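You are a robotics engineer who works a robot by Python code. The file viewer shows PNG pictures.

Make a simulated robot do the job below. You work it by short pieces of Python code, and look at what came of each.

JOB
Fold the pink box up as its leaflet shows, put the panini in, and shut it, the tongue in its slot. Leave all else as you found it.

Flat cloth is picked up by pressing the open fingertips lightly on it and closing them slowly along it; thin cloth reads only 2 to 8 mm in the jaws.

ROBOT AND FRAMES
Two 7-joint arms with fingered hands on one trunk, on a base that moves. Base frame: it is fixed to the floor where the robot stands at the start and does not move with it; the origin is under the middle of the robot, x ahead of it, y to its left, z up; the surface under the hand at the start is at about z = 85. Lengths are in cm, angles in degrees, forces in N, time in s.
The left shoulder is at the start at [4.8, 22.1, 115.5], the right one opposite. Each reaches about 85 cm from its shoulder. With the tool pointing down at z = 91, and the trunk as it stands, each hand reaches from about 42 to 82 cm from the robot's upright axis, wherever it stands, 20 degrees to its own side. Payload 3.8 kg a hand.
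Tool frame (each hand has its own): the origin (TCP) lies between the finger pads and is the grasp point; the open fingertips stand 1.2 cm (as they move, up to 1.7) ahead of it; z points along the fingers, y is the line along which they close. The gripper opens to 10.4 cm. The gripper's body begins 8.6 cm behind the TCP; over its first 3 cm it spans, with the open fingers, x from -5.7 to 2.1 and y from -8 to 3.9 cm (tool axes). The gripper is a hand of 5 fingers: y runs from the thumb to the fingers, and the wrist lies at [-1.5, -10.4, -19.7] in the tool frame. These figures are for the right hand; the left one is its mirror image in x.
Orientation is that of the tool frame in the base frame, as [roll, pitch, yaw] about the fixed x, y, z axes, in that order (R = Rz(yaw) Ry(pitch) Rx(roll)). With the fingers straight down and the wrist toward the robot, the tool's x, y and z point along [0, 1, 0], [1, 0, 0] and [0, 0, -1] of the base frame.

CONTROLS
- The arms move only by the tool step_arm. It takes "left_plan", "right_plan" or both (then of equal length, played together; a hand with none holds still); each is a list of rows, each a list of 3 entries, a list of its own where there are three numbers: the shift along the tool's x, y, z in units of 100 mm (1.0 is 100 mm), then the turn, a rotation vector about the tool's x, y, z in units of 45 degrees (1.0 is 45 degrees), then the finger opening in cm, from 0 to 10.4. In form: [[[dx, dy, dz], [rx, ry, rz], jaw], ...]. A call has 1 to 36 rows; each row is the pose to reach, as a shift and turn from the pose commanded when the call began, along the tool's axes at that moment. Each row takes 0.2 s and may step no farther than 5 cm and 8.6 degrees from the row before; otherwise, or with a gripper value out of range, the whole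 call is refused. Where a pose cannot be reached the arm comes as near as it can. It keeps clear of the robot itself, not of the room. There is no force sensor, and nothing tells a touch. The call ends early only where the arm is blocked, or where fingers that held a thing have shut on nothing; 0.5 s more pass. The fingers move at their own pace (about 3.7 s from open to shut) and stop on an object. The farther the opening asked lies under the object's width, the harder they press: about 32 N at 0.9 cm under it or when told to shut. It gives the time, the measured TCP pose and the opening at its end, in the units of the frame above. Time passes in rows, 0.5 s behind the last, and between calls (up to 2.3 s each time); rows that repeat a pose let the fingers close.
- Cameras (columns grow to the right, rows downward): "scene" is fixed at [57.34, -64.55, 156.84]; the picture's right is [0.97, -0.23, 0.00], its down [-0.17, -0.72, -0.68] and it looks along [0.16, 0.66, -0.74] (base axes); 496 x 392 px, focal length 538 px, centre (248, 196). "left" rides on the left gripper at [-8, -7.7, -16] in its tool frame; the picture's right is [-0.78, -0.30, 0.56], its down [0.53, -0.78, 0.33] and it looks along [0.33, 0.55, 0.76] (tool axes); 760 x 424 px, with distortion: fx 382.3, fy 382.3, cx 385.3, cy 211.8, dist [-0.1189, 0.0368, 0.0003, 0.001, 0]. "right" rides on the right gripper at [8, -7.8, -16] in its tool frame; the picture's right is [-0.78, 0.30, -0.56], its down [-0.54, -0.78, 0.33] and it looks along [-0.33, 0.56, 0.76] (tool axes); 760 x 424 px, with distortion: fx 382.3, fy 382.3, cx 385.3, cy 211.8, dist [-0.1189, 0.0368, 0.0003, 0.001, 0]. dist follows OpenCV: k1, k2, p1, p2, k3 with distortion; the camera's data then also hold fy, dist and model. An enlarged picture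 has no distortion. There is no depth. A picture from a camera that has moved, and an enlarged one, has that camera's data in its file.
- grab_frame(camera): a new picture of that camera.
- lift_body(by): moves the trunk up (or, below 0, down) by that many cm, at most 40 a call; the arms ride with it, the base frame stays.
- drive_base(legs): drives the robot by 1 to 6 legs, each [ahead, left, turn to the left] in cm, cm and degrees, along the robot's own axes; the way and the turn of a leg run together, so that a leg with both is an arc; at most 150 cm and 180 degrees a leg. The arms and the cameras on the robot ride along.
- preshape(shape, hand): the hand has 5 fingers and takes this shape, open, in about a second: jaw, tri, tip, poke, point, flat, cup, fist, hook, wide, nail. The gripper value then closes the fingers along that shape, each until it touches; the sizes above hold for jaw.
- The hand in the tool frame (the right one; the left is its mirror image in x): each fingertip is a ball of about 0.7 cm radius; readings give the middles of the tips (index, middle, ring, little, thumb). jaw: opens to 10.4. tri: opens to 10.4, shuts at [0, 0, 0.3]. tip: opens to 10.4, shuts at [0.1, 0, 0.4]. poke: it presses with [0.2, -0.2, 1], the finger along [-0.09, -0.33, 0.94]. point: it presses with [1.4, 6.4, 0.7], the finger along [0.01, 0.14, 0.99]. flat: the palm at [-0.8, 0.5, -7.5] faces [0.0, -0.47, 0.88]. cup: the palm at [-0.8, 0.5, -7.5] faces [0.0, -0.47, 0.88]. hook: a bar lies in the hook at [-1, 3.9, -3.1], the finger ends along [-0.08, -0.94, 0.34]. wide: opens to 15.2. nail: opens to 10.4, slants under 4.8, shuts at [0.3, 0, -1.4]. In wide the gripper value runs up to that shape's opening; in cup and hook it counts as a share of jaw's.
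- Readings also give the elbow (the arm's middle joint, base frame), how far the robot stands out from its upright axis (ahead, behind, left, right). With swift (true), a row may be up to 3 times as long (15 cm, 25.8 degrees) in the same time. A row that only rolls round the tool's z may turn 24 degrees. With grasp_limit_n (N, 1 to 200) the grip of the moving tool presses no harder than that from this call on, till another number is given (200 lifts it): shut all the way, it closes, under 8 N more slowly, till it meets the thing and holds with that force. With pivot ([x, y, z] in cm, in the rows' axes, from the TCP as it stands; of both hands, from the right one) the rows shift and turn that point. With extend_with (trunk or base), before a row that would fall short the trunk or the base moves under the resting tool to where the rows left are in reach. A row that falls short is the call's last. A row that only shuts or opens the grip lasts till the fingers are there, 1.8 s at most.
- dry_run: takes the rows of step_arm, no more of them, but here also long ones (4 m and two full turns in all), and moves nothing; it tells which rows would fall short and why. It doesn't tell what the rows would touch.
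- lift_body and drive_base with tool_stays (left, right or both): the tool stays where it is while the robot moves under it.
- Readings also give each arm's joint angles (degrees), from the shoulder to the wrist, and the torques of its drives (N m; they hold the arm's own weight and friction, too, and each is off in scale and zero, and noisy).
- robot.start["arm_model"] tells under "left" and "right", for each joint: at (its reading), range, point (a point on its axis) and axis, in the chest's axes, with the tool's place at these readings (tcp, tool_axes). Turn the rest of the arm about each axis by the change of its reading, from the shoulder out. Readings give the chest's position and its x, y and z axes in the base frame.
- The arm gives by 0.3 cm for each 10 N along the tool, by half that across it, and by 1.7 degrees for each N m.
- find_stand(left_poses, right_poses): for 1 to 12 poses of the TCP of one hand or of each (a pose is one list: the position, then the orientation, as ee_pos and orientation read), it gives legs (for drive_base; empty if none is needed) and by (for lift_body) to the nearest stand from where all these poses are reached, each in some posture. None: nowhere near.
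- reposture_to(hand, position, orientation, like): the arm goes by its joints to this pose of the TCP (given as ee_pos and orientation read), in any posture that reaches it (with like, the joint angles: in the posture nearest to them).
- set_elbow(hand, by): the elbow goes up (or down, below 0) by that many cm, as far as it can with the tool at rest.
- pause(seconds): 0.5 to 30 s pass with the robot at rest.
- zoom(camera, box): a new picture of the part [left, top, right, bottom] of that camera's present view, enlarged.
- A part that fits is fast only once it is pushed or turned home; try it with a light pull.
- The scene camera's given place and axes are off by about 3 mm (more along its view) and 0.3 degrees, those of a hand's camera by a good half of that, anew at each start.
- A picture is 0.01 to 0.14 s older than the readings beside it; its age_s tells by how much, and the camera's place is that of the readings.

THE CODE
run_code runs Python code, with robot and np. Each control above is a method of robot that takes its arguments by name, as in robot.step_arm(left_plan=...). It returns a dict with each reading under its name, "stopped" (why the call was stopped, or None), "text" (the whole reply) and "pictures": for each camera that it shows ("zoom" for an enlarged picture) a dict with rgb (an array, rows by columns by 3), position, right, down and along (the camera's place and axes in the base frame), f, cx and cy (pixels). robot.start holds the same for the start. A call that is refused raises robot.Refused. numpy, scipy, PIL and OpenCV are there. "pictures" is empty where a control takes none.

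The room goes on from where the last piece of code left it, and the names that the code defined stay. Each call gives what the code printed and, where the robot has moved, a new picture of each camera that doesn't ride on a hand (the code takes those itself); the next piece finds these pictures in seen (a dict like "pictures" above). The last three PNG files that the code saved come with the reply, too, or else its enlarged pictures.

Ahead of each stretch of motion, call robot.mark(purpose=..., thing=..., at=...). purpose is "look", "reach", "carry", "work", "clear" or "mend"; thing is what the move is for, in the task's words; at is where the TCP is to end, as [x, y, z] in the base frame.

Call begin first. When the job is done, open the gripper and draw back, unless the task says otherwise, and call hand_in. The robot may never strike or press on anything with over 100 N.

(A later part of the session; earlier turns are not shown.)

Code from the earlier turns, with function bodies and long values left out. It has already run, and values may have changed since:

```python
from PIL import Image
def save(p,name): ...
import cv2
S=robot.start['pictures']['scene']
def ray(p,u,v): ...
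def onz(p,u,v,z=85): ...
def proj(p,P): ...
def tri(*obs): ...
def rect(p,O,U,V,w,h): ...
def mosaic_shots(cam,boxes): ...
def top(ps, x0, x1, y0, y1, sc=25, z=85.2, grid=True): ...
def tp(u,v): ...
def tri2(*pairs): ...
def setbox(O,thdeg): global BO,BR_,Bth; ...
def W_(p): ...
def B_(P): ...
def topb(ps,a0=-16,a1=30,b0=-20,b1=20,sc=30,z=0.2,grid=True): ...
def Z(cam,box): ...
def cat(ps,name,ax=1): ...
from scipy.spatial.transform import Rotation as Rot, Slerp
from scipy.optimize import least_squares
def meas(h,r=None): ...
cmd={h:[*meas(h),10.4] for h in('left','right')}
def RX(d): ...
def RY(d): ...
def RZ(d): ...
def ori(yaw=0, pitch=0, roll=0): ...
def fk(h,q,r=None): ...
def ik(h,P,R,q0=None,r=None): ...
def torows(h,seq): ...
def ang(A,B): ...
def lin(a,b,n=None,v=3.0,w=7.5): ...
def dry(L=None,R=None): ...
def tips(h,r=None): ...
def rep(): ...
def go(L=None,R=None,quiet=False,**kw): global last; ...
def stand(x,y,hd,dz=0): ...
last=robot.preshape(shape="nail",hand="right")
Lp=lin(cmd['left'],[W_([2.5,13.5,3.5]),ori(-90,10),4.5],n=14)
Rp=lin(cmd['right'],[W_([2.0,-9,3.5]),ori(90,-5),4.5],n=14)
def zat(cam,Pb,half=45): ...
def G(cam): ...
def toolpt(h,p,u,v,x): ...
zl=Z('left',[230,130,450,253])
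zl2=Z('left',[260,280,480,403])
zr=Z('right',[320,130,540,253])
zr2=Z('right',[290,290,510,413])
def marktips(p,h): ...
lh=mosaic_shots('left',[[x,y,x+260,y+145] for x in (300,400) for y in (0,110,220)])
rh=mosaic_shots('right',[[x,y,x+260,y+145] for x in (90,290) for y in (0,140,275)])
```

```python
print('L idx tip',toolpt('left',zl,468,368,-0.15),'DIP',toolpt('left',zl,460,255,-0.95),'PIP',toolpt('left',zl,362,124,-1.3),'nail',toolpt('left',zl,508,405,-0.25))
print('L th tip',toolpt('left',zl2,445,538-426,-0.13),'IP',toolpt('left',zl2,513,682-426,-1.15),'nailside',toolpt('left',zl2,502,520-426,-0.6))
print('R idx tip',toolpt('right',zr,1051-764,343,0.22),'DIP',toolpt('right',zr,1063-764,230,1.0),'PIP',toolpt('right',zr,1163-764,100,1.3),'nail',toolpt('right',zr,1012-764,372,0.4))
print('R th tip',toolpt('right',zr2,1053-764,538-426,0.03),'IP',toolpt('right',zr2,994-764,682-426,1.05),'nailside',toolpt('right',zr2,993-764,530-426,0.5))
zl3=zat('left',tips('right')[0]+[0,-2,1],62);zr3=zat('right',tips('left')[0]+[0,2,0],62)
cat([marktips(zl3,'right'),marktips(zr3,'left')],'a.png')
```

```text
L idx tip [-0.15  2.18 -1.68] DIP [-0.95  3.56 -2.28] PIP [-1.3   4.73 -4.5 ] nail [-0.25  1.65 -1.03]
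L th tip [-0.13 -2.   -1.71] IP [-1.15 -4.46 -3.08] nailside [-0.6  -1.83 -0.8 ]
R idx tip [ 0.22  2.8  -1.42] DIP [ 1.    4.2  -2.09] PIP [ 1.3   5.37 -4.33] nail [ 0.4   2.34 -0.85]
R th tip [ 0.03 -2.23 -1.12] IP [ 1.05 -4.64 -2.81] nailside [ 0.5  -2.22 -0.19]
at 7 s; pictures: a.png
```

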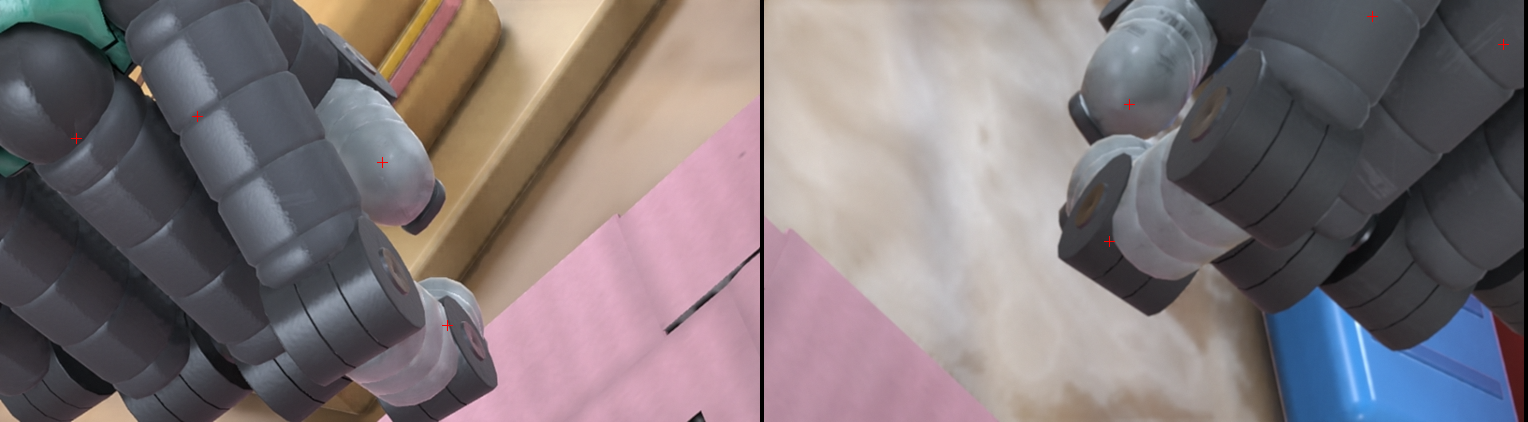

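```python
def P_(pb,R,j): return [W_(pb),R,j]
def at(pb,R,j,off): return [W_(pb)-R@np.array(off,float),R,j]   # put tool point off at box point pb
thL=np.array([-0.13,-2.36,-1.48]);ixL=np.array([-0.15,2.3,-1.51]);thR=np.array([0.03,-2.76,-1.31]);ixR=np.array([0.22,2.6,-1.32])
def path(h,*wps):
    cur=cmd[h];out=[]
    for w in wps:
        p,n=w if len(w)==2 else (w,None)
        out+=lin(cur,p,n);cur=p
    return out
robot.mark(purpose="reach",thing="left side wall of the pink box",at=W_([2.6,13.2,-0.3]).tolist())
go(path('left',(at([2.6,15.6,1.5],ori(-90,8),4.5,thL),3),(at([2.6,15.6,0.85],ori(-90,8),4.5,thL),3)),
   path('right',(at([2.6,-4.4,1.7],ori(90,-3),4.5,ixR),3),(at([2.6,-4.4,1.0],ori(90,-3),4.5,ixR),3)))
cat([zat('left',tips('left')[4],70),zat('right',tips('right')[0],70)],'a.png')
cat([zat('right',tips('left')[4],62),zat('scene',tips('left')[4],40)],'b.png')
```

```text
t 8.9 stopped None
left tcp(box) [ 2.69 13.01 -0.1 ] err [-0.04 -0.05  0.19] ang 0.25 w 4.4 idx [ 2.6  10.22  1.71] th [ 2.65 16.21  1.  ]
   q [44.8, 34.0, -24.8, 79.1, 87.7, -95.4, -76.7] tq [16.81, 4.5, 7.55, 5.1, 0.96, 0.25, 0.03]
   tips [[-0.08, 3.02, -1.4], [0.86, -0.51, -4.71], [2.49, -0.7, -5.49], [3.66, -0.78, -6.19], [-0.05, -3.01, -1.54]]
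right tcp(box) [ 2.66 -6.93 -0.04] err [-0.16  0.14  0.14] ang 0.25 w 4.37 idx [ 2.59 -3.91  1.18] th [ 2.55 -9.82  1.56]
   q [53.4, 27.5, -51.0, 96.1, 70.0, -76.4, -32.1] tq [18.5, 0.03, 4.55, 3.52, 0.21, 0.84, 0.07]
   tips [[0.06, 2.95, -1.37], [-0.92, -0.27, -4.68], [-2.35, -0.68, -5.67], [-3.62, -0.84, -6.26], [0.12, -2.97, -1.45]]
at 9 s; pictures: scene, a.png, b.png
```

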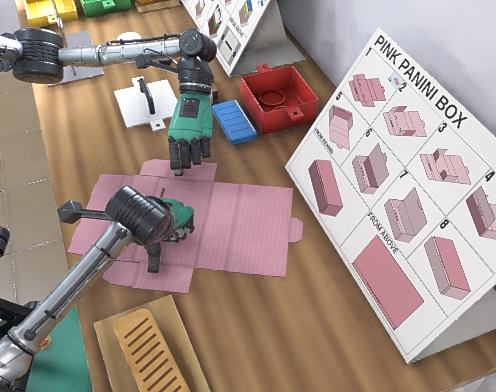

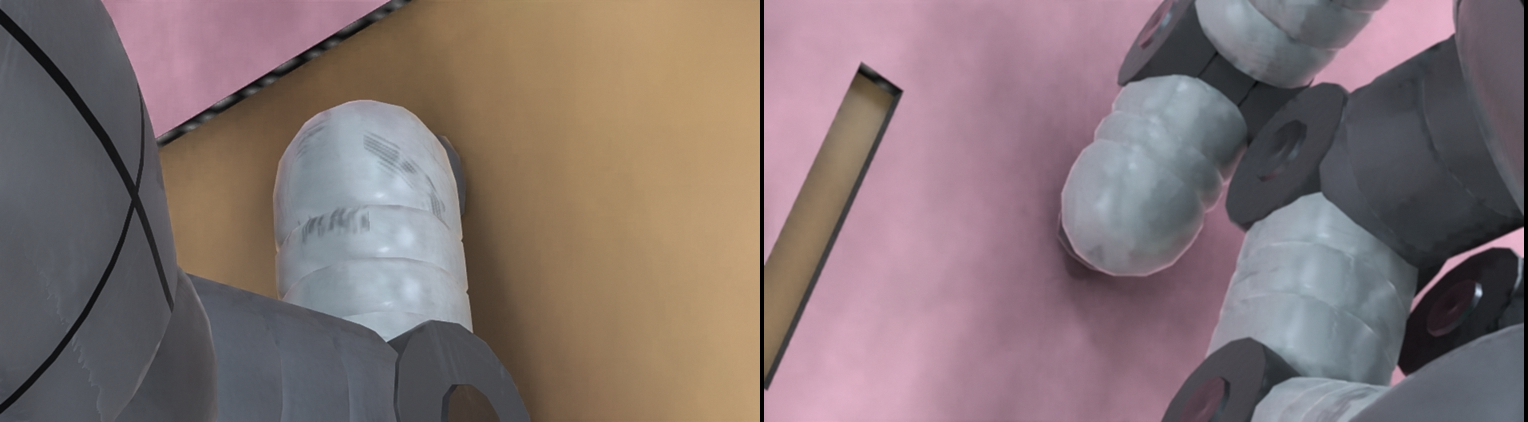

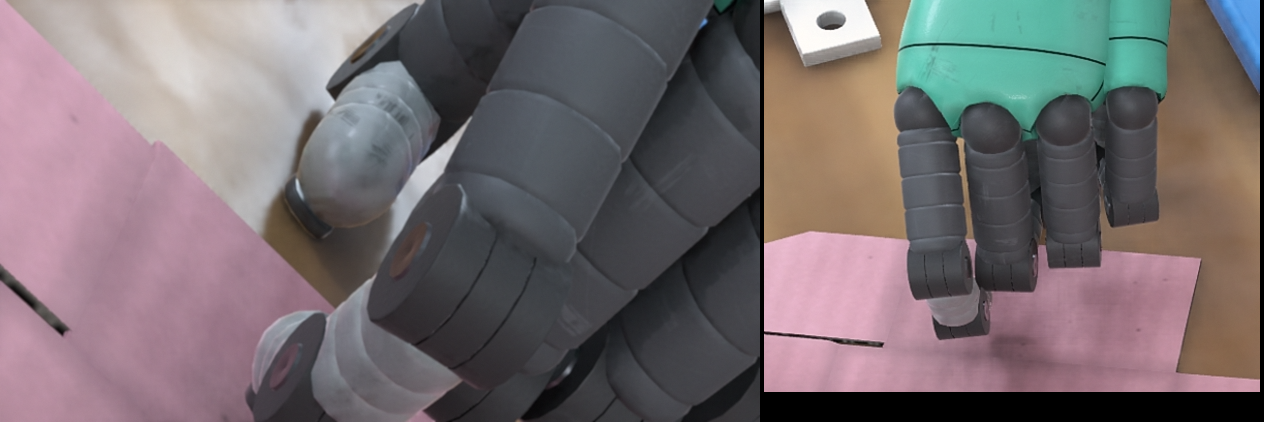

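```python
th=np.array([0,-3.0,-1.47]);ix=np.array([0,2.98,-1.39])
def sh_(h,d,j=None,base=None):
    c=base or cmd[h];return [c[0]+BR_@np.array(d,float),c[1],c[2] if j is None else j]
robot.mark(purpose="work",thing="left side wall of the pink box",at=W_([2.6,11.5,-0.4]).tolist())
go(path('left',(sh_('left',[0,-0.7,-0.2]),3)),path('right',(sh_('right',[0,0,-0.25]),3)))
cat([zat('left',tips('left')[4],70),zat('right',tips('right')[0],70)],'a.png')
cat([zat('right',tips('left')[4],62),zat('left',tips('right')[0],62)],'b.png')
```

```text
t 9.8 stopped None
left tcp(box) [ 2.66 12.52 -0.29] err [-0.07  0.16  0.2 ] ang 0.42 w 4.58 idx [2.56 9.72 1.52] th [ 2.62 15.8   0.76]
   q [44.7, 33.6, -25.1, 79.7, 87.2, -94.9, -76.0] tq [14.33, 2.48, 5.12, 4.79, 0.73, 0.26, 0.14]
   tips [[-0.08, 3.02, -1.4], [0.86, -0.51, -4.71], [2.49, -0.7, -5.49], [3.66, -0.78, -6.19], [-0.04, -3.1, -1.5]]
right tcp(box) [ 2.72 -6.84 -0.29] err [-0.1   0.22  0.14] ang 0.25 w 4.37 idx [ 2.64 -3.83  0.93] th [ 2.6  -9.74  1.31]
   q [53.3, 27.5, -51.0, 96.0, 70.0, -76.2, -32.2] tq [17.9, -0.19, 4.31, 3.22, 0.27, 0.71, -0.01]
   tips [[0.06, 2.95, -1.37], [-0.92, -0.27, -4.68], [-2.35, -0.68, -5.67], [-3.62, -0.84, -6.26], [0.12, -2.97, -1.45]]
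at 10 s; pictures: scene, a.png, b.png
```

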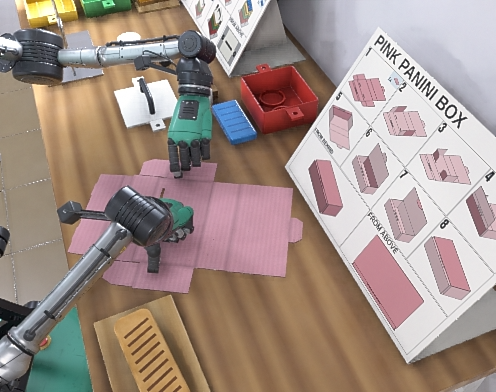

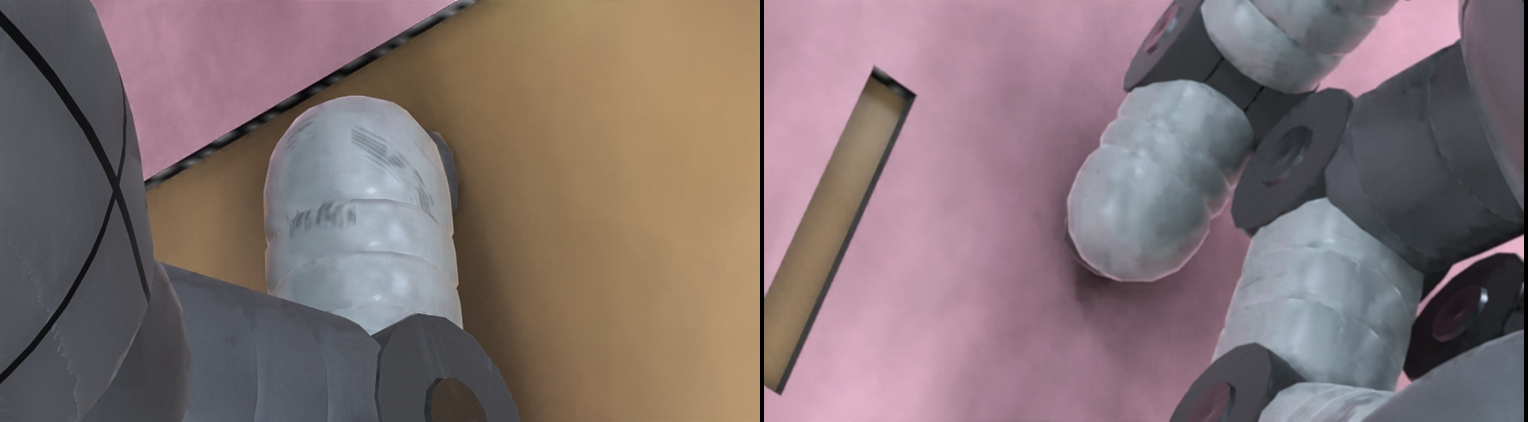

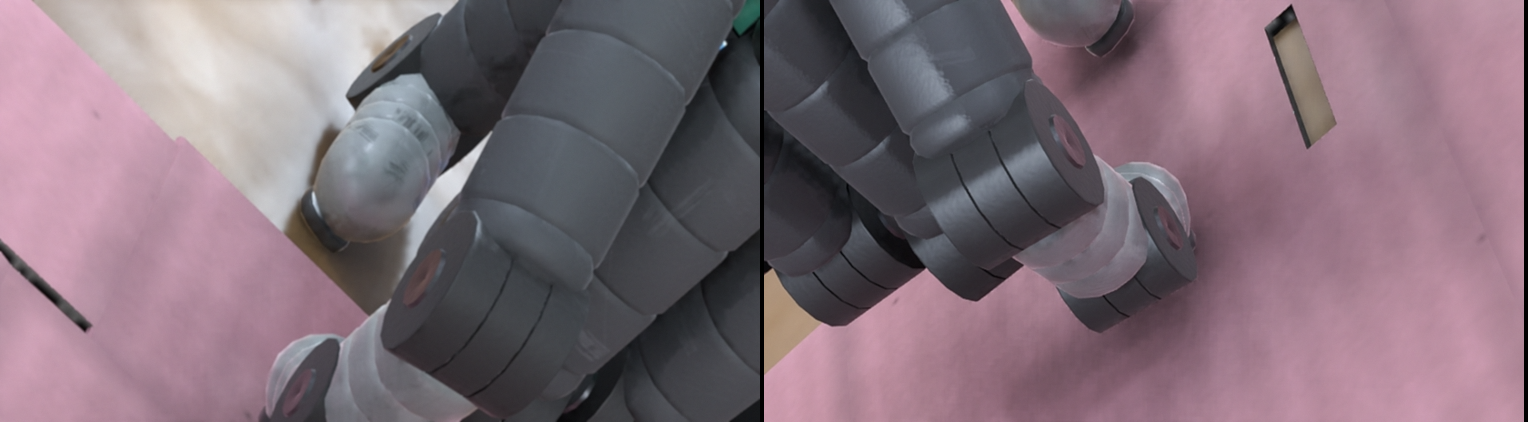

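```python
go(path('left',(sh_('left',[0,-1.7,0.03]),7)),path('right',(sh_('right',[0,0,-0.25]),2)))
cat([zat('left',tips('left')[4],70),zat('right',tips('right')[0],70)],'a.png')
cat([zat('right',tips('left')[4],62),zat('left',[0,12,0],120)],'b.png')
```

```text
t 11.7 stopped None
left tcp(box) [ 2.71 10.96 -0.19] err [-0.02  0.3   0.27] ang 0.5 w 4.65 idx [2.62 8.15 1.6 ] th [ 2.66 14.23  0.88]
   q [44.6, 32.5, -25.9, 81.1, 86.1, -94.0, -74.2] tq [12.85, -0.28, 3.21, 5.58, 1.66, 0.68, 0.04]
   tips [[-0.08, 3.02, -1.4], [0.86, -0.51, -4.71], [2.49, -0.7, -5.49], [3.66, -0.78, -6.19], [-0.04, -3.1, -1.5]]
right tcp(box) [ 2.67 -7.1  -0.33] err [-0.15 -0.04  0.35] ang 0.37 w 4.17 idx [ 2.59 -4.32  0.88] th [  2.56 -10.     1.26]
   q [53.1, 27.6, -50.9, 95.8, 70.1, -75.9, -32.7] tq [15.74, -0.21, 2.89, 2.91, 0.17, 0.62, -0.02]
   tips [[0.07, 2.72, -1.34], [-0.92, -0.27, -4.68], [-2.35, -0.68, -5.67], [-3.62, -0.84, -6.26], [0.12, -2.97, -1.45]]
at 12 s; pictures: scene, a.png, b.png
```

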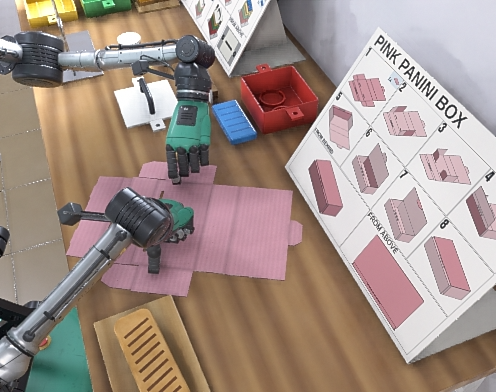

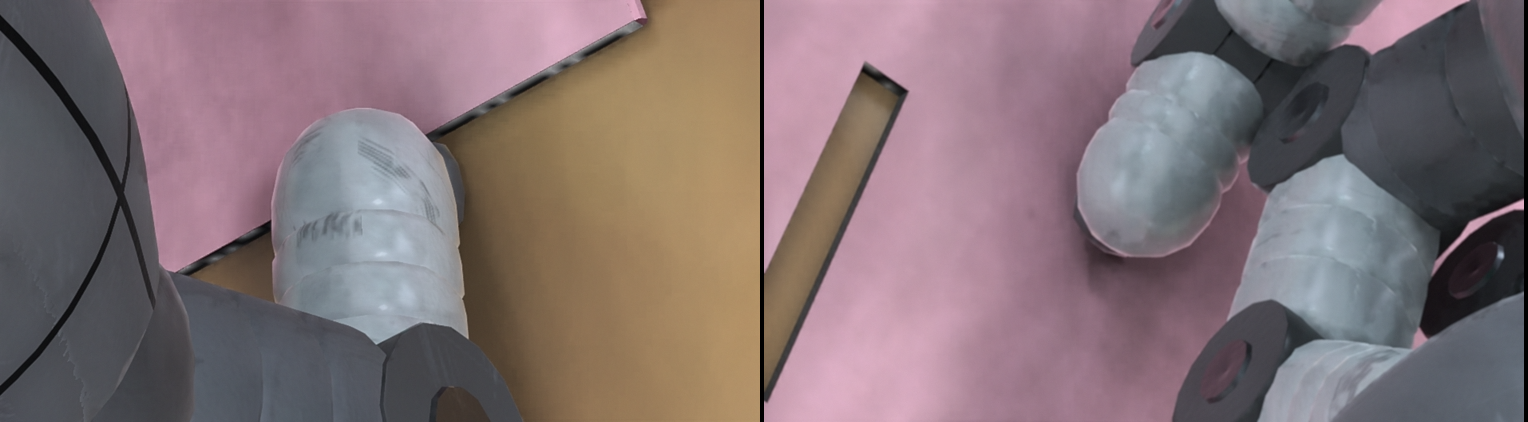

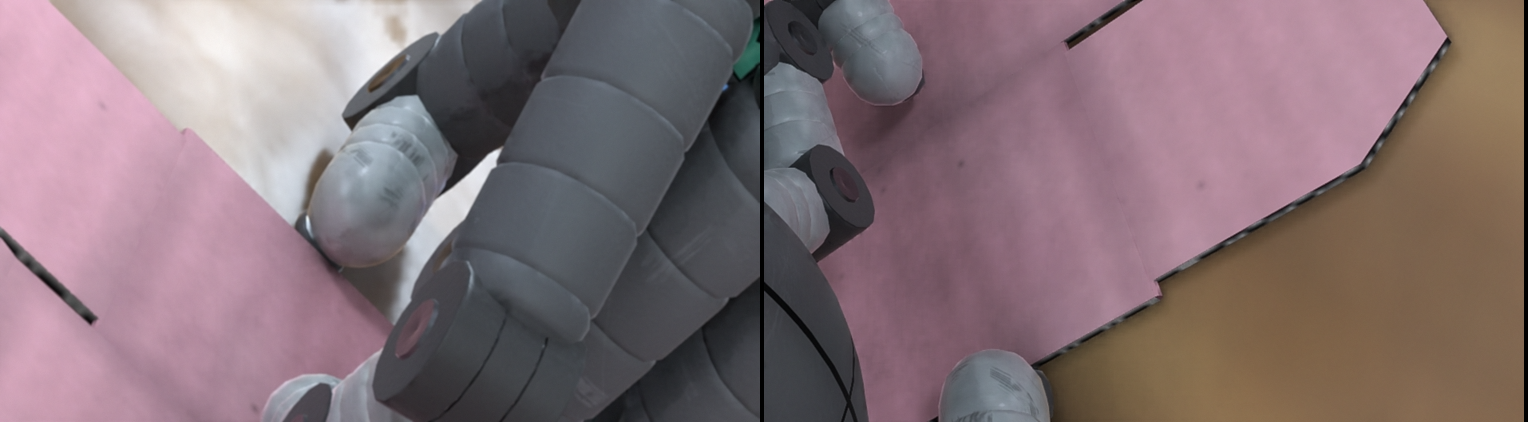

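```python
Lq=G('left');Rq=G('right')
lh=mosaic_shots('left',[[x,y,x+260,y+145] for x in (300,450) for y in (0,110,220)])
rh=mosaic_shots('right',[[x,y,x+260,y+145] for x in (90,290) for y in (0,140,275)])
cat([topb(lh,-7,5,-17,17,sc=36),topb(rh,-7,5,-17,17,sc=36)],'c.png',0)
c0=list(cmd['left'])
seq=[]
for t in np.arange(4,41,4):
    tr=np.radians(t);r_=4.9-0.3
    seq.append(sh_('left',[0,r_*(np.cos(tr)-1)+0.05*min(1,t/8),r_*np.sin(tr)+0.15*min(1,t/8)],base=c0))
robot.mark(purpose="work",thing="left side wall of the pink box",at=seq[-1][0].tolist())
go(seq,path('right',(sh_('right',[0,0,-0.1]),1)))
cat([G('left'),G('right')],'a.png')
cat([zat('right',tips('left')[4],62),zat('left',tips('left')[4],100)],'b.png')
```

```text
t 14.0 stopped None
left tcp(box) [2.63 9.86 2.86] err [-0.1   0.22  0.21] ang 0.57 w 4.51 idx [2.54 7.05 4.65] th [ 2.5  13.04  3.9 ]
   q [46.2, 32.5, -25.3, 84.6, 86.9, -95.7, -69.4] tq [14.5, 0.9, 4.86, 6.06, 1.84, 0.22, 0.26]
   tips [[-0.08, 3.02, -1.4], [0.86, -0.51, -4.71], [2.49, -0.7, -5.49], [3.66, -0.78, -6.19], [-0.13, -3.02, -1.45]]
right tcp(box) [ 2.71 -7.06 -0.29] err [-0.11  0.01  0.49] ang 0.58 w 4.42 idx [ 2.58 -3.98  1.01] th [ 2.61 -9.96  1.29]
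   q [53.0, 27.5, -50.8, 95.8, 70.2, -75.8, -32.8] tq [14.53, -0.59, 2.2, 2.5, -0.09, 0.63, -0.04]
   tips [[0.11, 3.02, -1.43], [-0.92, -0.27, -4.68], [-2.35, -0.68, -5.67], [-3.62, -0.84, -6.26], [0.12, -2.97, -1.45]]
at 14 s; pictures: scene, c.png, a.png, b.png
```

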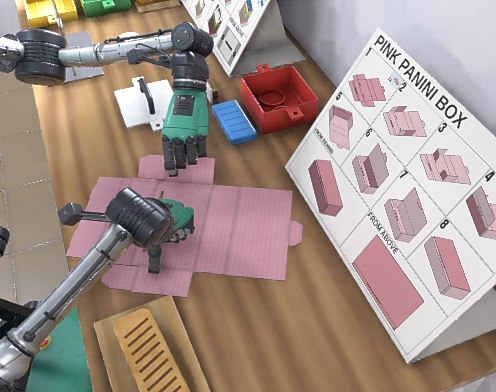

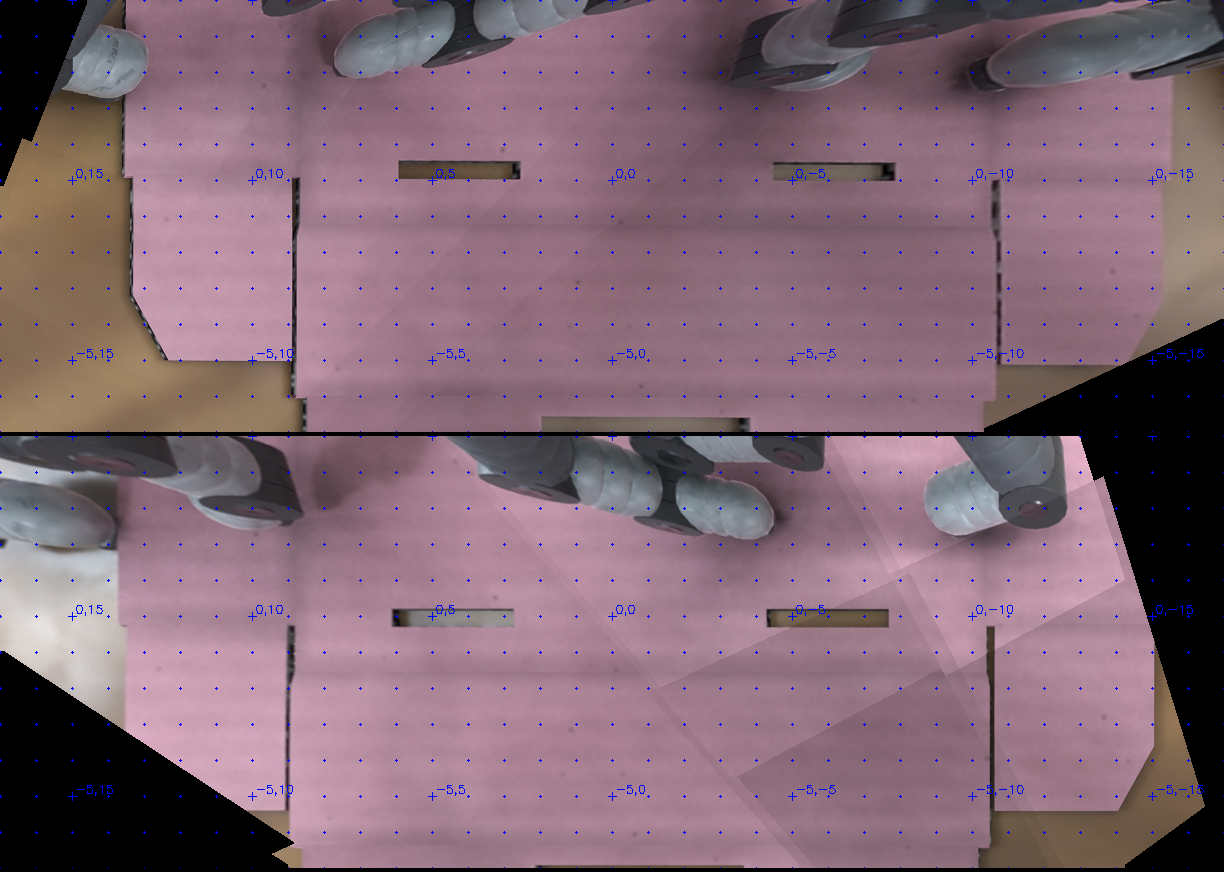

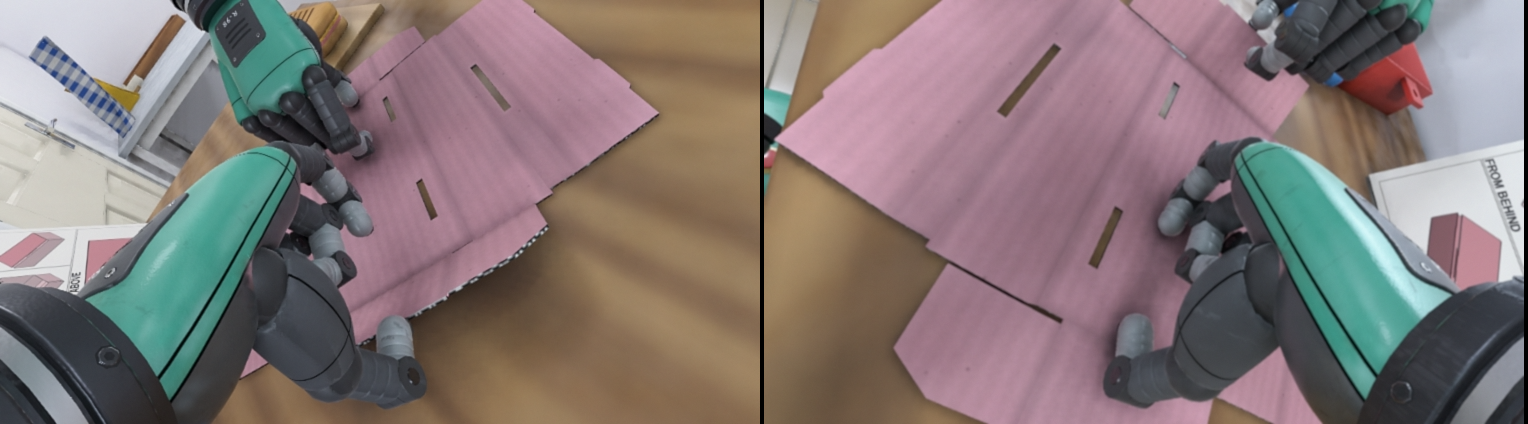

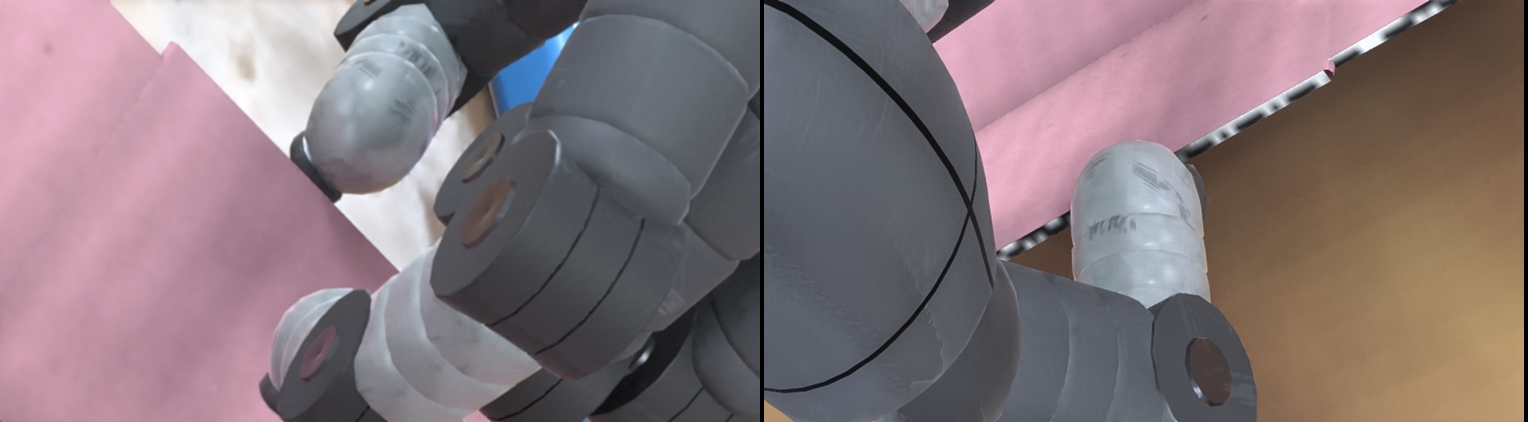

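```python
seq=[]
for t in np.arange(45,71,5):
    tr=np.radians(t);r_=4.9-0.3
    seq.append(sh_('left',[0,r_*(np.cos(tr)-1)+0.05,r_*np.sin(tr)+0.15],base=c0))
e=seq[-1]
seq+=lin(e,sh_('left',[0,0.8,0.4],base=e),1);seq+=lin(seq[-1],sh_('left',[0,2.8,-0.1],base=e),2)
go(seq)
BO0=BO.copy()
cat([G('left'),G('right')],'a.png')
za=zat('scene',[1,10,2],60)
cat([zat('right',[0,11,3],110),za],'b.png')
```

```text
t 16.8 stopped None
left tcp(box) [ 2.67 10.44  3.99] err [-0.06 -0.04  0.07] ang 0.3 w 4.55 idx [2.58 7.64 5.79] th [ 2.55 13.63  5.02]
   q [47.3, 32.9, -24.7, 84.3, 87.9, -97.1, -69.1] tq [18.17, 2.64, 7.76, 4.68, 0.91, 0.32, -0.06]
   tips [[-0.08, 3.02, -1.4], [0.86, -0.51, -4.71], [2.49, -0.7, -5.49], [3.66, -0.78, -6.19], [-0.13, -3.02, -1.45]]
right tcp(box) [ 2.75 -6.88 -0.36] err [-0.07  0.18  0.42] ang 0.67 w 4.42 idx [ 2.63 -3.81  0.94] th [ 2.65 -9.79  1.21]
   q [53.0, 27.5, -50.8, 95.8, 70.2, -75.8, -32.8] tq [14.65, -0.28, 2.17, 2.2, -0.16, 0.39, -0.04]
   tips [[0.11, 3.02, -1.43], [-0.92, -0.27, -4.68], [-2.35, -0.68, -5.67], [-3.62, -0.84, -6.26], [0.12, -2.97, -1.45]]
at 17 s; pictures: scene, a.png, b.png
```

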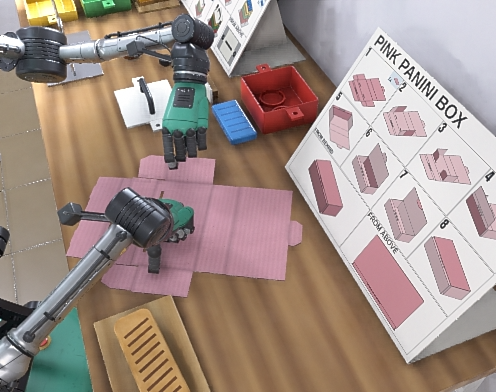

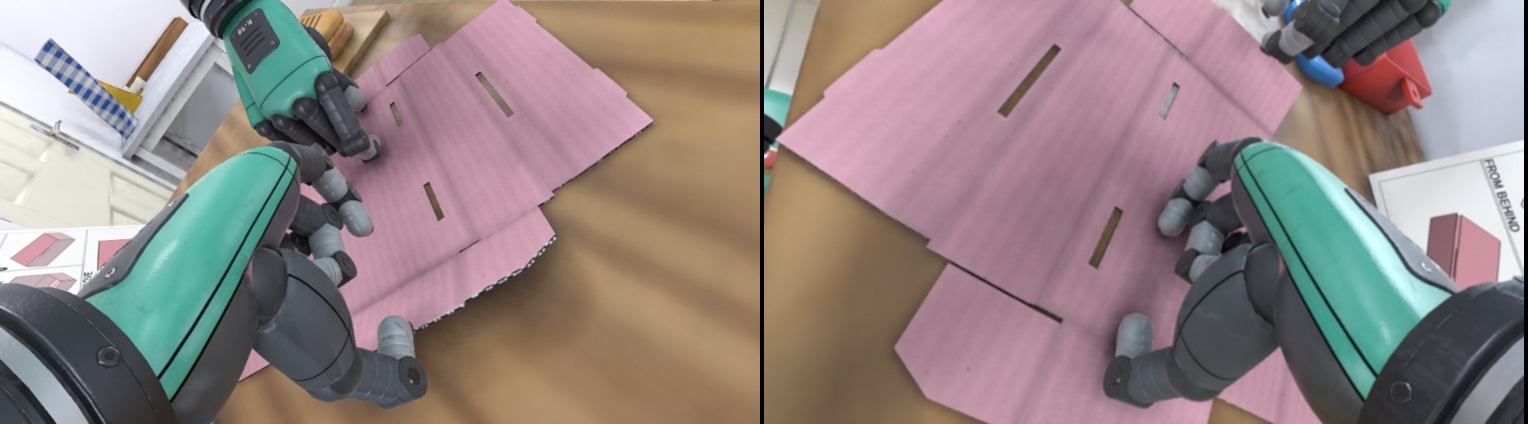

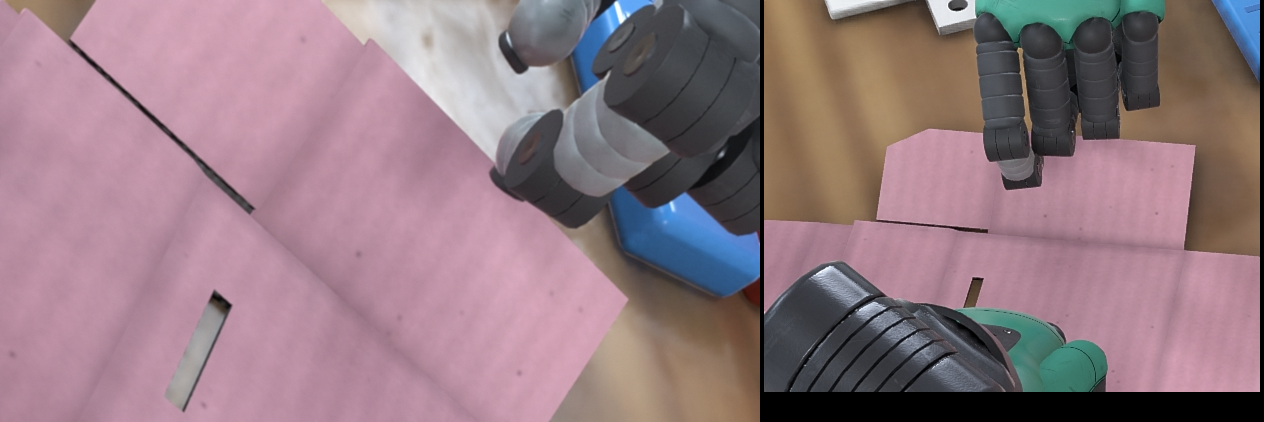

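```python
st=dict(da=-0.1,db=-0.95,dth=0,sL=30,sR=0,eL=0,eR=0,h1=0,h2=0,h3=0,h4=0,h5=0,h6=0)
def hinge(p,ax,deg):
    R=Rot.from_rotvec(np.array(ax,float)*np.radians(deg)).as_matrix();T=np.eye(4);T[:3,:3]=R;p=np.array(p,float);T[:3,3]=p-R@p;return T
HZ=0.12
def frames(s):
    T0=np.eye(4);T0[:3,:3]=RZ(s['dth']);T0[:3,3]=[s['da'],s['db'],0]
    F={'base':T0}
    for k,g in(('L',1),('R',-1)):
        F['s'+k]=T0@hinge([0,9.62*g,HZ],[g,0,0],s['s'+k]);F['e'+k]=F['s'+k]@hinge([0,0,HZ],[0,1,0],s['e'+k])
    F['h1']=T0@hinge([-1.33,0,HZ],[0,1,0],s['h1']);F['h2']=F['h1']@hinge([-6.1,0,HZ],[0,1,0],s['h2']);F['h3']=F['h2']@hinge([-7.75,0,HZ],[0,1,0],s['h3'])
    F['h4']=T0@hinge([8.95,0,HZ],[0,-1,0],s['h4']);F['h5']=F['h4']@hinge([14.1,0,HZ],[0,-1,0],s['h5']);F['h6']=F['h5']@hinge([23.65,0,HZ],[0,-1,0],s['h6'])
    return F
def rc(a0,a1,b0,b1): return [(a0,b0),(a1,b0),(a1,b1),(a0,b1)]
PO={'base':[rc(-1.33,8.95,-9.62,9.62),rc(0,0.47,3.5,6.87),rc(0,0.47,-3.5,-6.87)],'h1':[rc(-6.1,-1.33,-9.7,9.7)],'h2':[rc(-7.75,-6.1,-9.4,9.4),rc(-7.12,-6.65,-2.88,2.88)],
 'h3':[[(-7.75,9.4),(-12.35,9.1),(-12.35,6.8),(-12.53,6.6),(-12.53,3.8),(-12.35,3.6),(-12.35,-3.6),(-12.53,-3.8),(-12.53,-6.6),(-12.35,-6.8),(-12.35,-9.1),(-7.75,-9.4)]],
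 'h4':[rc(8.95,14.1,-9.62,9.62)],'h5':[rc(14.1,23.65,-9.72,9.72)],'h6':[[(23.65,2.72),(24.7,2.72),(25.85,1.82),(25.85,-1.82),(24.7,-2.72),(23.65,-2.72)]]}
for k,g in(('L',1),('R',-1)):
    PO['s'+k]=[rc(0,8.92,9.62*g,14.52*g)];PO['e'+k]=[[(0,9.82*g),(0,14.3*g),(-3.35,14.3*g),(-5.13,13.32*g),(-5.13,9.82*g)]]
def mp(s,k,a,b,z=HZ): return (frames(s)[k]@np.array([a,b,z,1]))[:3]
SOFF=np.array([-0.15,0.35,0])
def over(p,s=None,keys=None):
    s=s or st;im=p['rgb'].copy();F=frames(s);off=SOFF if p['position'][2]>150 else 0
    for k in keys or PO:
        for poly in PO[k]:
            pts=[]
            for i in range(len(poly)):
                A=np.array(poly[i]);Bq=np.array(poly[(i+1)%len(poly)])
                pts+=[A+(Bq-A)*t for t in np.linspace(0,1,6)]
            X=np.c_[np.array(pts),np.full(len(pts),HZ),np.ones(len(pts))]@F[k].T
            Wp=W_(X[:,:3]+off)
            if ((Wp-p['position'])@p['along']).min()<1: continue
            uv=proj(p,Wp)
            cv2.polylines(im,[np.round(np.clip(uv,-5000,5000)*16).astype(np.int32)],False,(0,200,0),1,cv2.LINE_AA,4)
    return im
def fit(obs,free,s=None):
    s=dict(s or st)
    def f(x):
        s.update(zip(free,x));out=[]
        for p,uv,k,a,b in obs:
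            off=SOFF if p['position'][2]>150 else 0
            X=W_(mp(s,k,a,b)+off);out+=list((proj(p,X)-uv)/p['f']*np.linalg.norm(X-p['position']))
        return out
    r=least_squares(f,[s[k] for k in free]);s.update(zip(free,[round(float(x),2) for x in r.x]));print({k:s[k] for k in free},np.round(r.fun,2));return s
zr=zat('right',[0,11,3],110)
st=fit([(za,(1195-764,146),'sL',8.92,14.52),(za,(1184-764,249),'base',8.92,9.62),(za,(887-764,146),'eL',-5.13,13.32),(za,(987-764,231),'base',0,9.7),(zr,(628,298),'sL',8.92,14.52),(zr,(253,211),'base',0,9.7),(zr,(370,38),'sL',0,14.52)],['da','db','dth','sL'])
cat([over(zr),over(za)],'a.png');cat([over(G('left')),over(G('right'))],'b.png')
```

```text
{'da': -0.11, 'db': -0.57, 'dth': 0.34, 'sL': 28.42} [-0.05 -0.07 -0.12 -0.03 -0.02 -0.03 -0.04 -0.   -0.05  0.02  0.11  0.06
  0.07  0.07]
at 17 s; pictures: a.png, b.png
```

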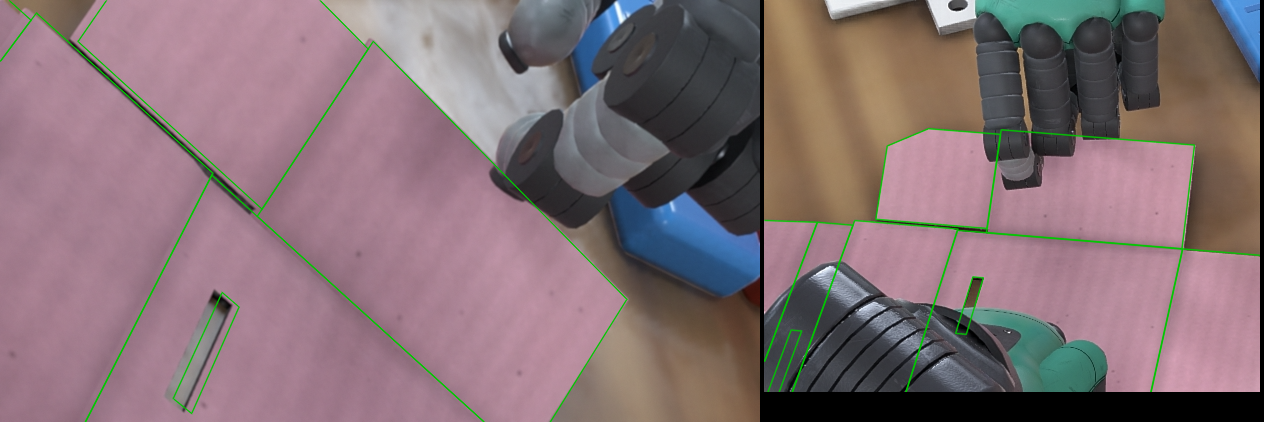

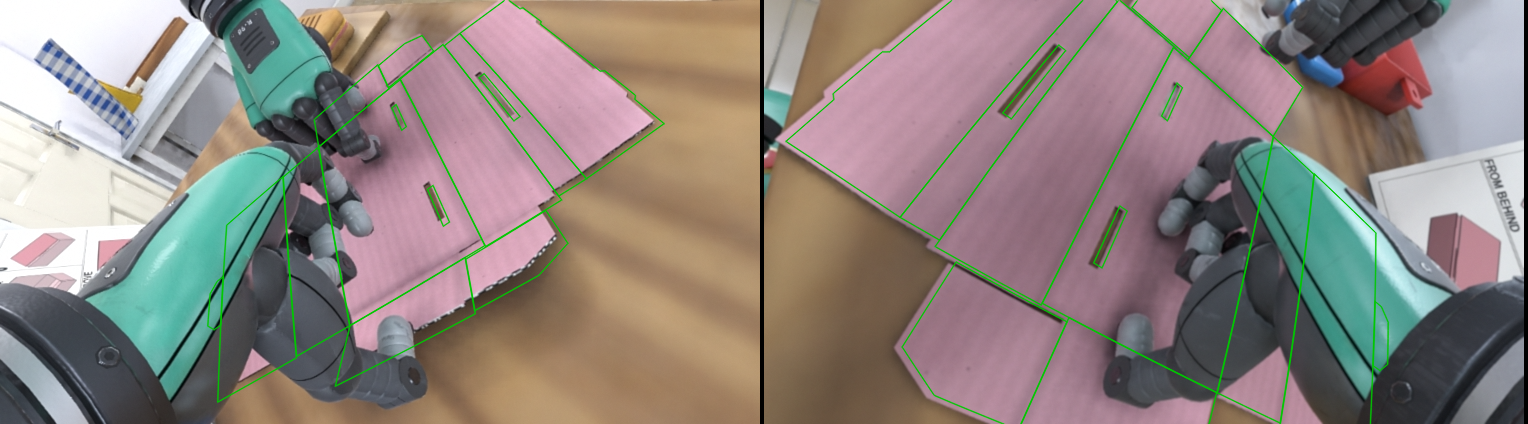

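```python
st['db']=-0.75
def sidept(g,t,r=3.9,a=2.6):
    tr=np.radians(t);return [a,st['db']+g*(9.62+r*np.cos(tr)+0.85*np.sin(tr)),0.12+r*np.sin(tr)-0.85*np.cos(tr)]
seq=path('left',(at([2.6,14.6,3.8],ori(-90,10),4.5,th),1),(at([2.6,14.7,2.2],ori(-90,12),4.5,th),1),(at([2.6,14.2,1.15],ori(-90,13),4.5,th),2),(at(sidept(1,29),ori(-90,14),4.5,th),2))
for t in np.arange(36,114,7): seq.append(at(sidept(1,t),ori(-90,14+6*(t-29)/84),4.5,th))
robot.mark(purpose="work",thing="left side wall of the pink box",at=seq[-1][0].tolist())
go(seq)
st['sL']=113
za=zat('scene',[1,8,2],60)
cat([over(G('left')),over(G('right'))],'a.png');cat([za,over(za)],'b.png')
```

```text
t 20.9 stopped None
left tcp(box) [2.55 4.7  3.77] err [-0.05 -0.1   0.08] ang 0.1 w 4.51 idx [2.47 2.34 6.12] th [2.42 8.04 4.1 ]
   q [42.8, 27.6, -22.1, 84.1, 92.7, -92.5, -69.7] tq [17.19, 2.52, 6.88, 6.25, 1.39, 0.43, 0.01]
   tips [[-0.08, 3.02, -1.4], [0.86, -0.51, -4.71], [2.49, -0.7, -5.49], [3.66, -0.78, -6.19], [-0.13, -3.02, -1.45]]
right tcp(box) [ 2.76 -6.84 -0.35] err [-0.06  0.23  0.43] ang 0.64 w 4.37 idx [ 2.64 -3.76  0.95] th [ 2.64 -9.75  1.22]
   q [53.1, 27.5, -50.8, 95.8, 70.2, -75.8, -32.7] tq [14.18, 0.21, 2.21, 2.1, -0.16, 0.17, -0.11]
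   tips [[0.11, 3.02, -1.43], [-0.92, -0.27, -4.68], [-2.35, -0.68, -5.67], [-3.62, -0.84, -6.26], [0.12, -2.97, -1.45]]
at 21 s; pictures: scene, a.png, b.png
```

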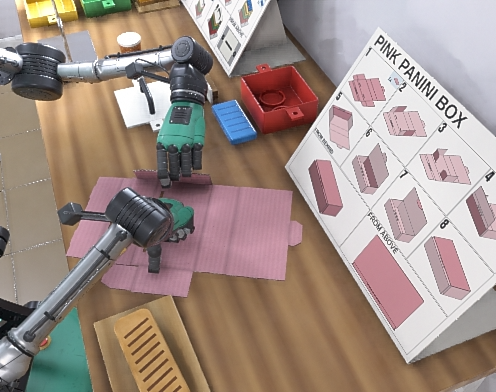

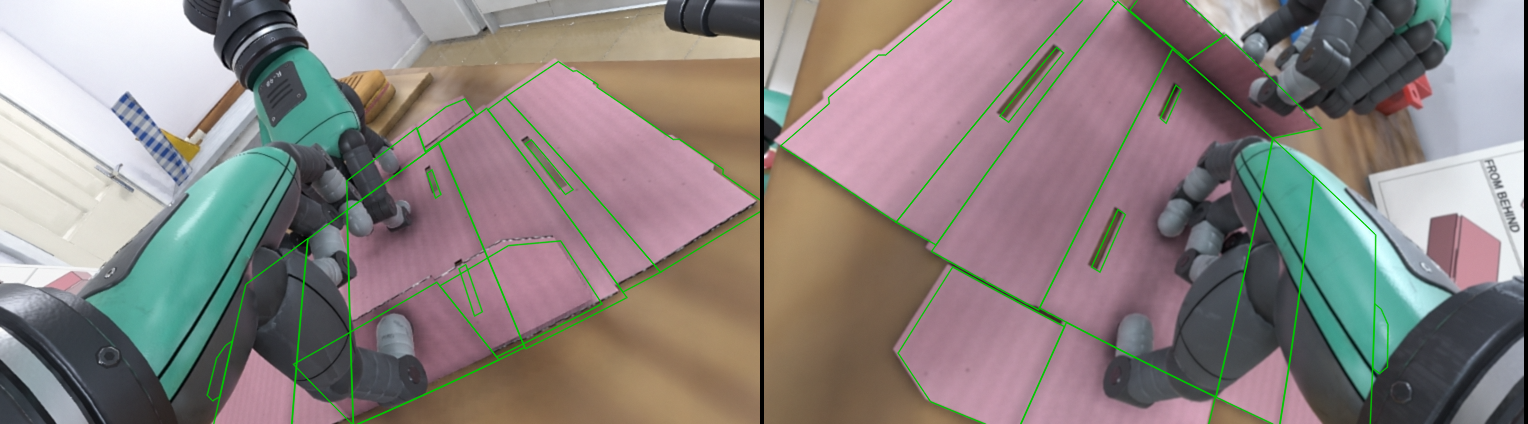

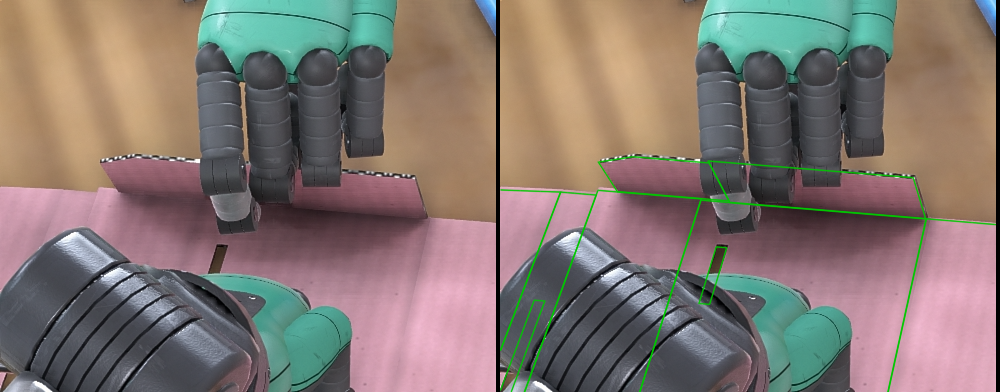

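```python
go(path('left',(at([2.6,11.0,3.8],ori(-90,10),4.5,th),4)))
za=zat('scene',[1,8,2],60);st['sL']=85
Lq=G('left');zr=zat('right',[2,9,3],110)
cat([over(Lq),over(zr)],'a.png');cat([za,over(za)],'b.png')
```

```text
t 22.0 stopped None
left tcp(box) [2.63 7.61 2.92] err [ 0.03 -0.18  0.05] ang 0.22 w 4.57 idx [2.54 4.88 4.83] th [ 2.49 10.83  3.82]
   q [45.5, 30.5, -25.2, 85.0, 87.3, -94.6, -68.4] tq [18.13, 3.39, 7.12, 5.9, 0.91, 0.33, 0.12]
   tips [[-0.08, 3.02, -1.4], [0.86, -0.51, -4.71], [2.49, -0.7, -5.49], [3.66, -0.78, -6.19], [-0.13, -3.02, -1.45]]
right tcp(box) [ 2.76 -6.85 -0.35] err [-0.06  0.22  0.43] ang 0.64 w 4.38 idx [ 2.64 -3.77  0.95] th [ 2.64 -9.75  1.22]
   q [53.1, 27.5, -50.8, 95.8, 70.1, -75.8, -32.7] tq [14.27, 0.29, 2.23, 2.22, -0.12, 0.26, -0.06]
   tips [[0.11, 3.02, -1.43], [-0.92, -0.27, -4.68], [-2.35, -0.68, -5.67], [-3.62, -0.84, -6.26], [0.12, -2.97, -1.45]]
at 22 s; pictures: scene, a.png, b.png
```

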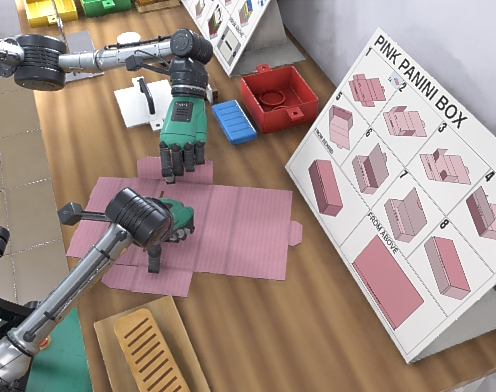

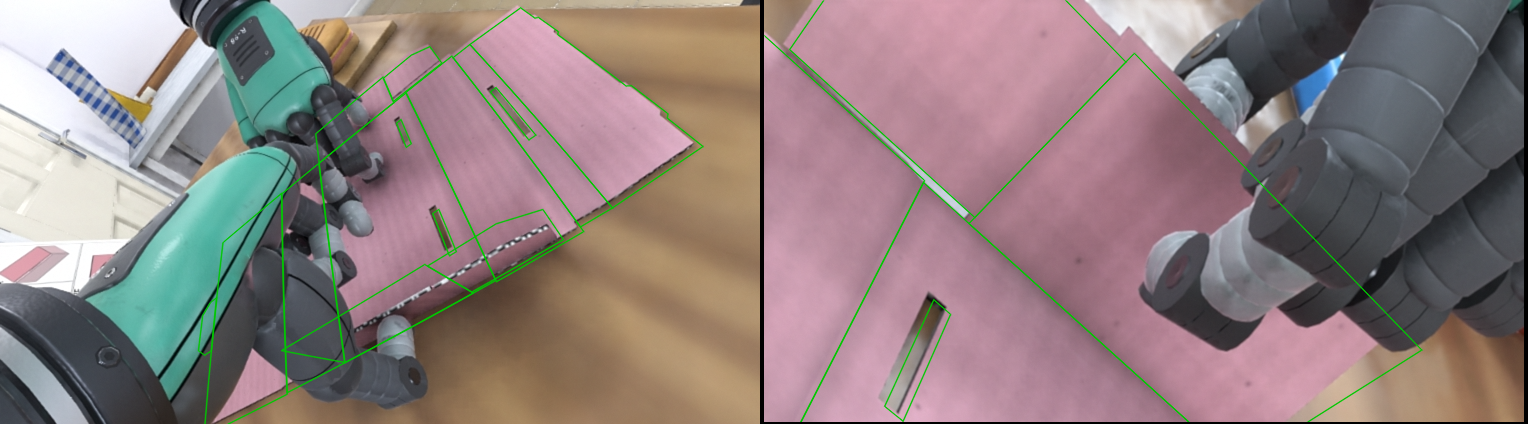

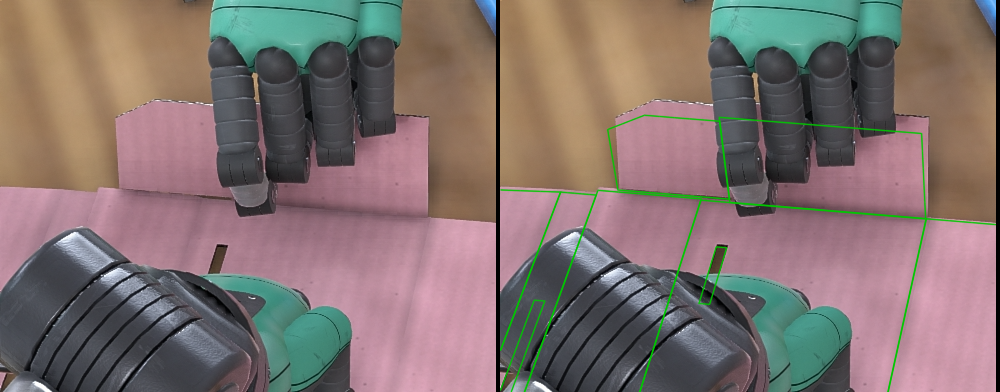

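```python
seq=[at(sidept(1,t),ori(-90,10+15*(t-74)/55),4.5,th) for t in (85,96,107,116,124,129)]
robot.mark(purpose="work",thing="left side wall of the pink box",at=seq[-1][0].tolist())
go(seq)
st['sL']=131;st['db']=-0.68;st['da']=-0.05
zb=zat('scene',[1,8,2],60);ob=over(zb)
go(path('left',(at([2.6,10.6,4.4],ori(-90,15),4.5,th),4)))
za=zat('scene',[1,8,2],60);st['sL']=90
Lq=G('left');zr=zat('right',[2,9,3],110)
cat([over(Lq),over(zr)],'a.png');cat([ob,za,over(za)],'b.png')
```

```text
t 23.5 stopped None
left tcp(box) [2.58 3.62 3.66] err [-0.02 -0.12  0.04] ang 0.0 w 4.49 idx [2.5  1.47 6.21] th [2.45 6.97 3.7 ]
   q [41.2, 26.0, -20.5, 82.5, 95.2, -91.7, -71.7] tq [17.58, 1.67, 5.89, 5.89, 1.1, 0.5, 0.04]
   tips [[-0.08, 3.02, -1.4], [0.86, -0.51, -4.71], [2.49, -0.7, -5.49], [3.66, -0.78, -6.19], [-0.13, -3.02, -1.45]]
right tcp(box) [ 2.76 -6.85 -0.35] err [-0.06  0.22  0.43] ang 0.64 w 4.38 idx [ 2.64 -3.77  0.95] th [ 2.64 -9.75  1.22]
   q [53.1, 27.5, -50.8, 95.8, 70.1, -75.8, -32.7] tq [14.45, 0.07, 2.09, 2.2, -0.12, 0.23, -0.06]
   tips [[0.11, 3.02, -1.43], [-0.92, -0.27, -4.68], [-2.35, -0.68, -5.67], [-3.62, -0.84, -6.26], [0.12, -2.97, -1.45]]
t 24.9 stopped None
left tcp(box) [2.69 7.34 3.72] err [ 0.09  0.02 -0.04] ang 0.25 w 4.58 idx [2.61 4.78 5.85] th [ 2.73 10.66  4.42]
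   q [44.7, 29.8, -22.8, 84.0, 90.5, -94.8, -69.3] tq [17.04, 3.2, 6.78, 5.98, 1.02, 0.4, 0.09]
   tips [[-0.08, 3.02, -1.4], [0.86, -0.51, -4.71], [2.49, -0.7, -5.49], [3.66, -0.78, -6.19], [0.03, -3.03, -1.52]]
right tcp(box) [ 2.77 -6.97 -0.44] err [-0.05  0.09  0.34] ang 0.64 w 4.45 idx [ 2.62 -3.95  1.02] th [ 2.64 -9.88  1.13]
   q [53.0, 27.5, -50.9, 95.7, 70.1, -75.8, -32.7] tq [15.05, 0.07, 2.72, 2.52, -0.09, 0.36, -0.06]
   tips [[0.13, 2.96, -1.59], [-0.92, -0.27, -4.68], [-2.35, -0.68, -5.67], [-3.62, -0.84, -6.26], [0.12, -2.97, -1.45]]
at 25 s; pictures: scene, a.png, b.png
```

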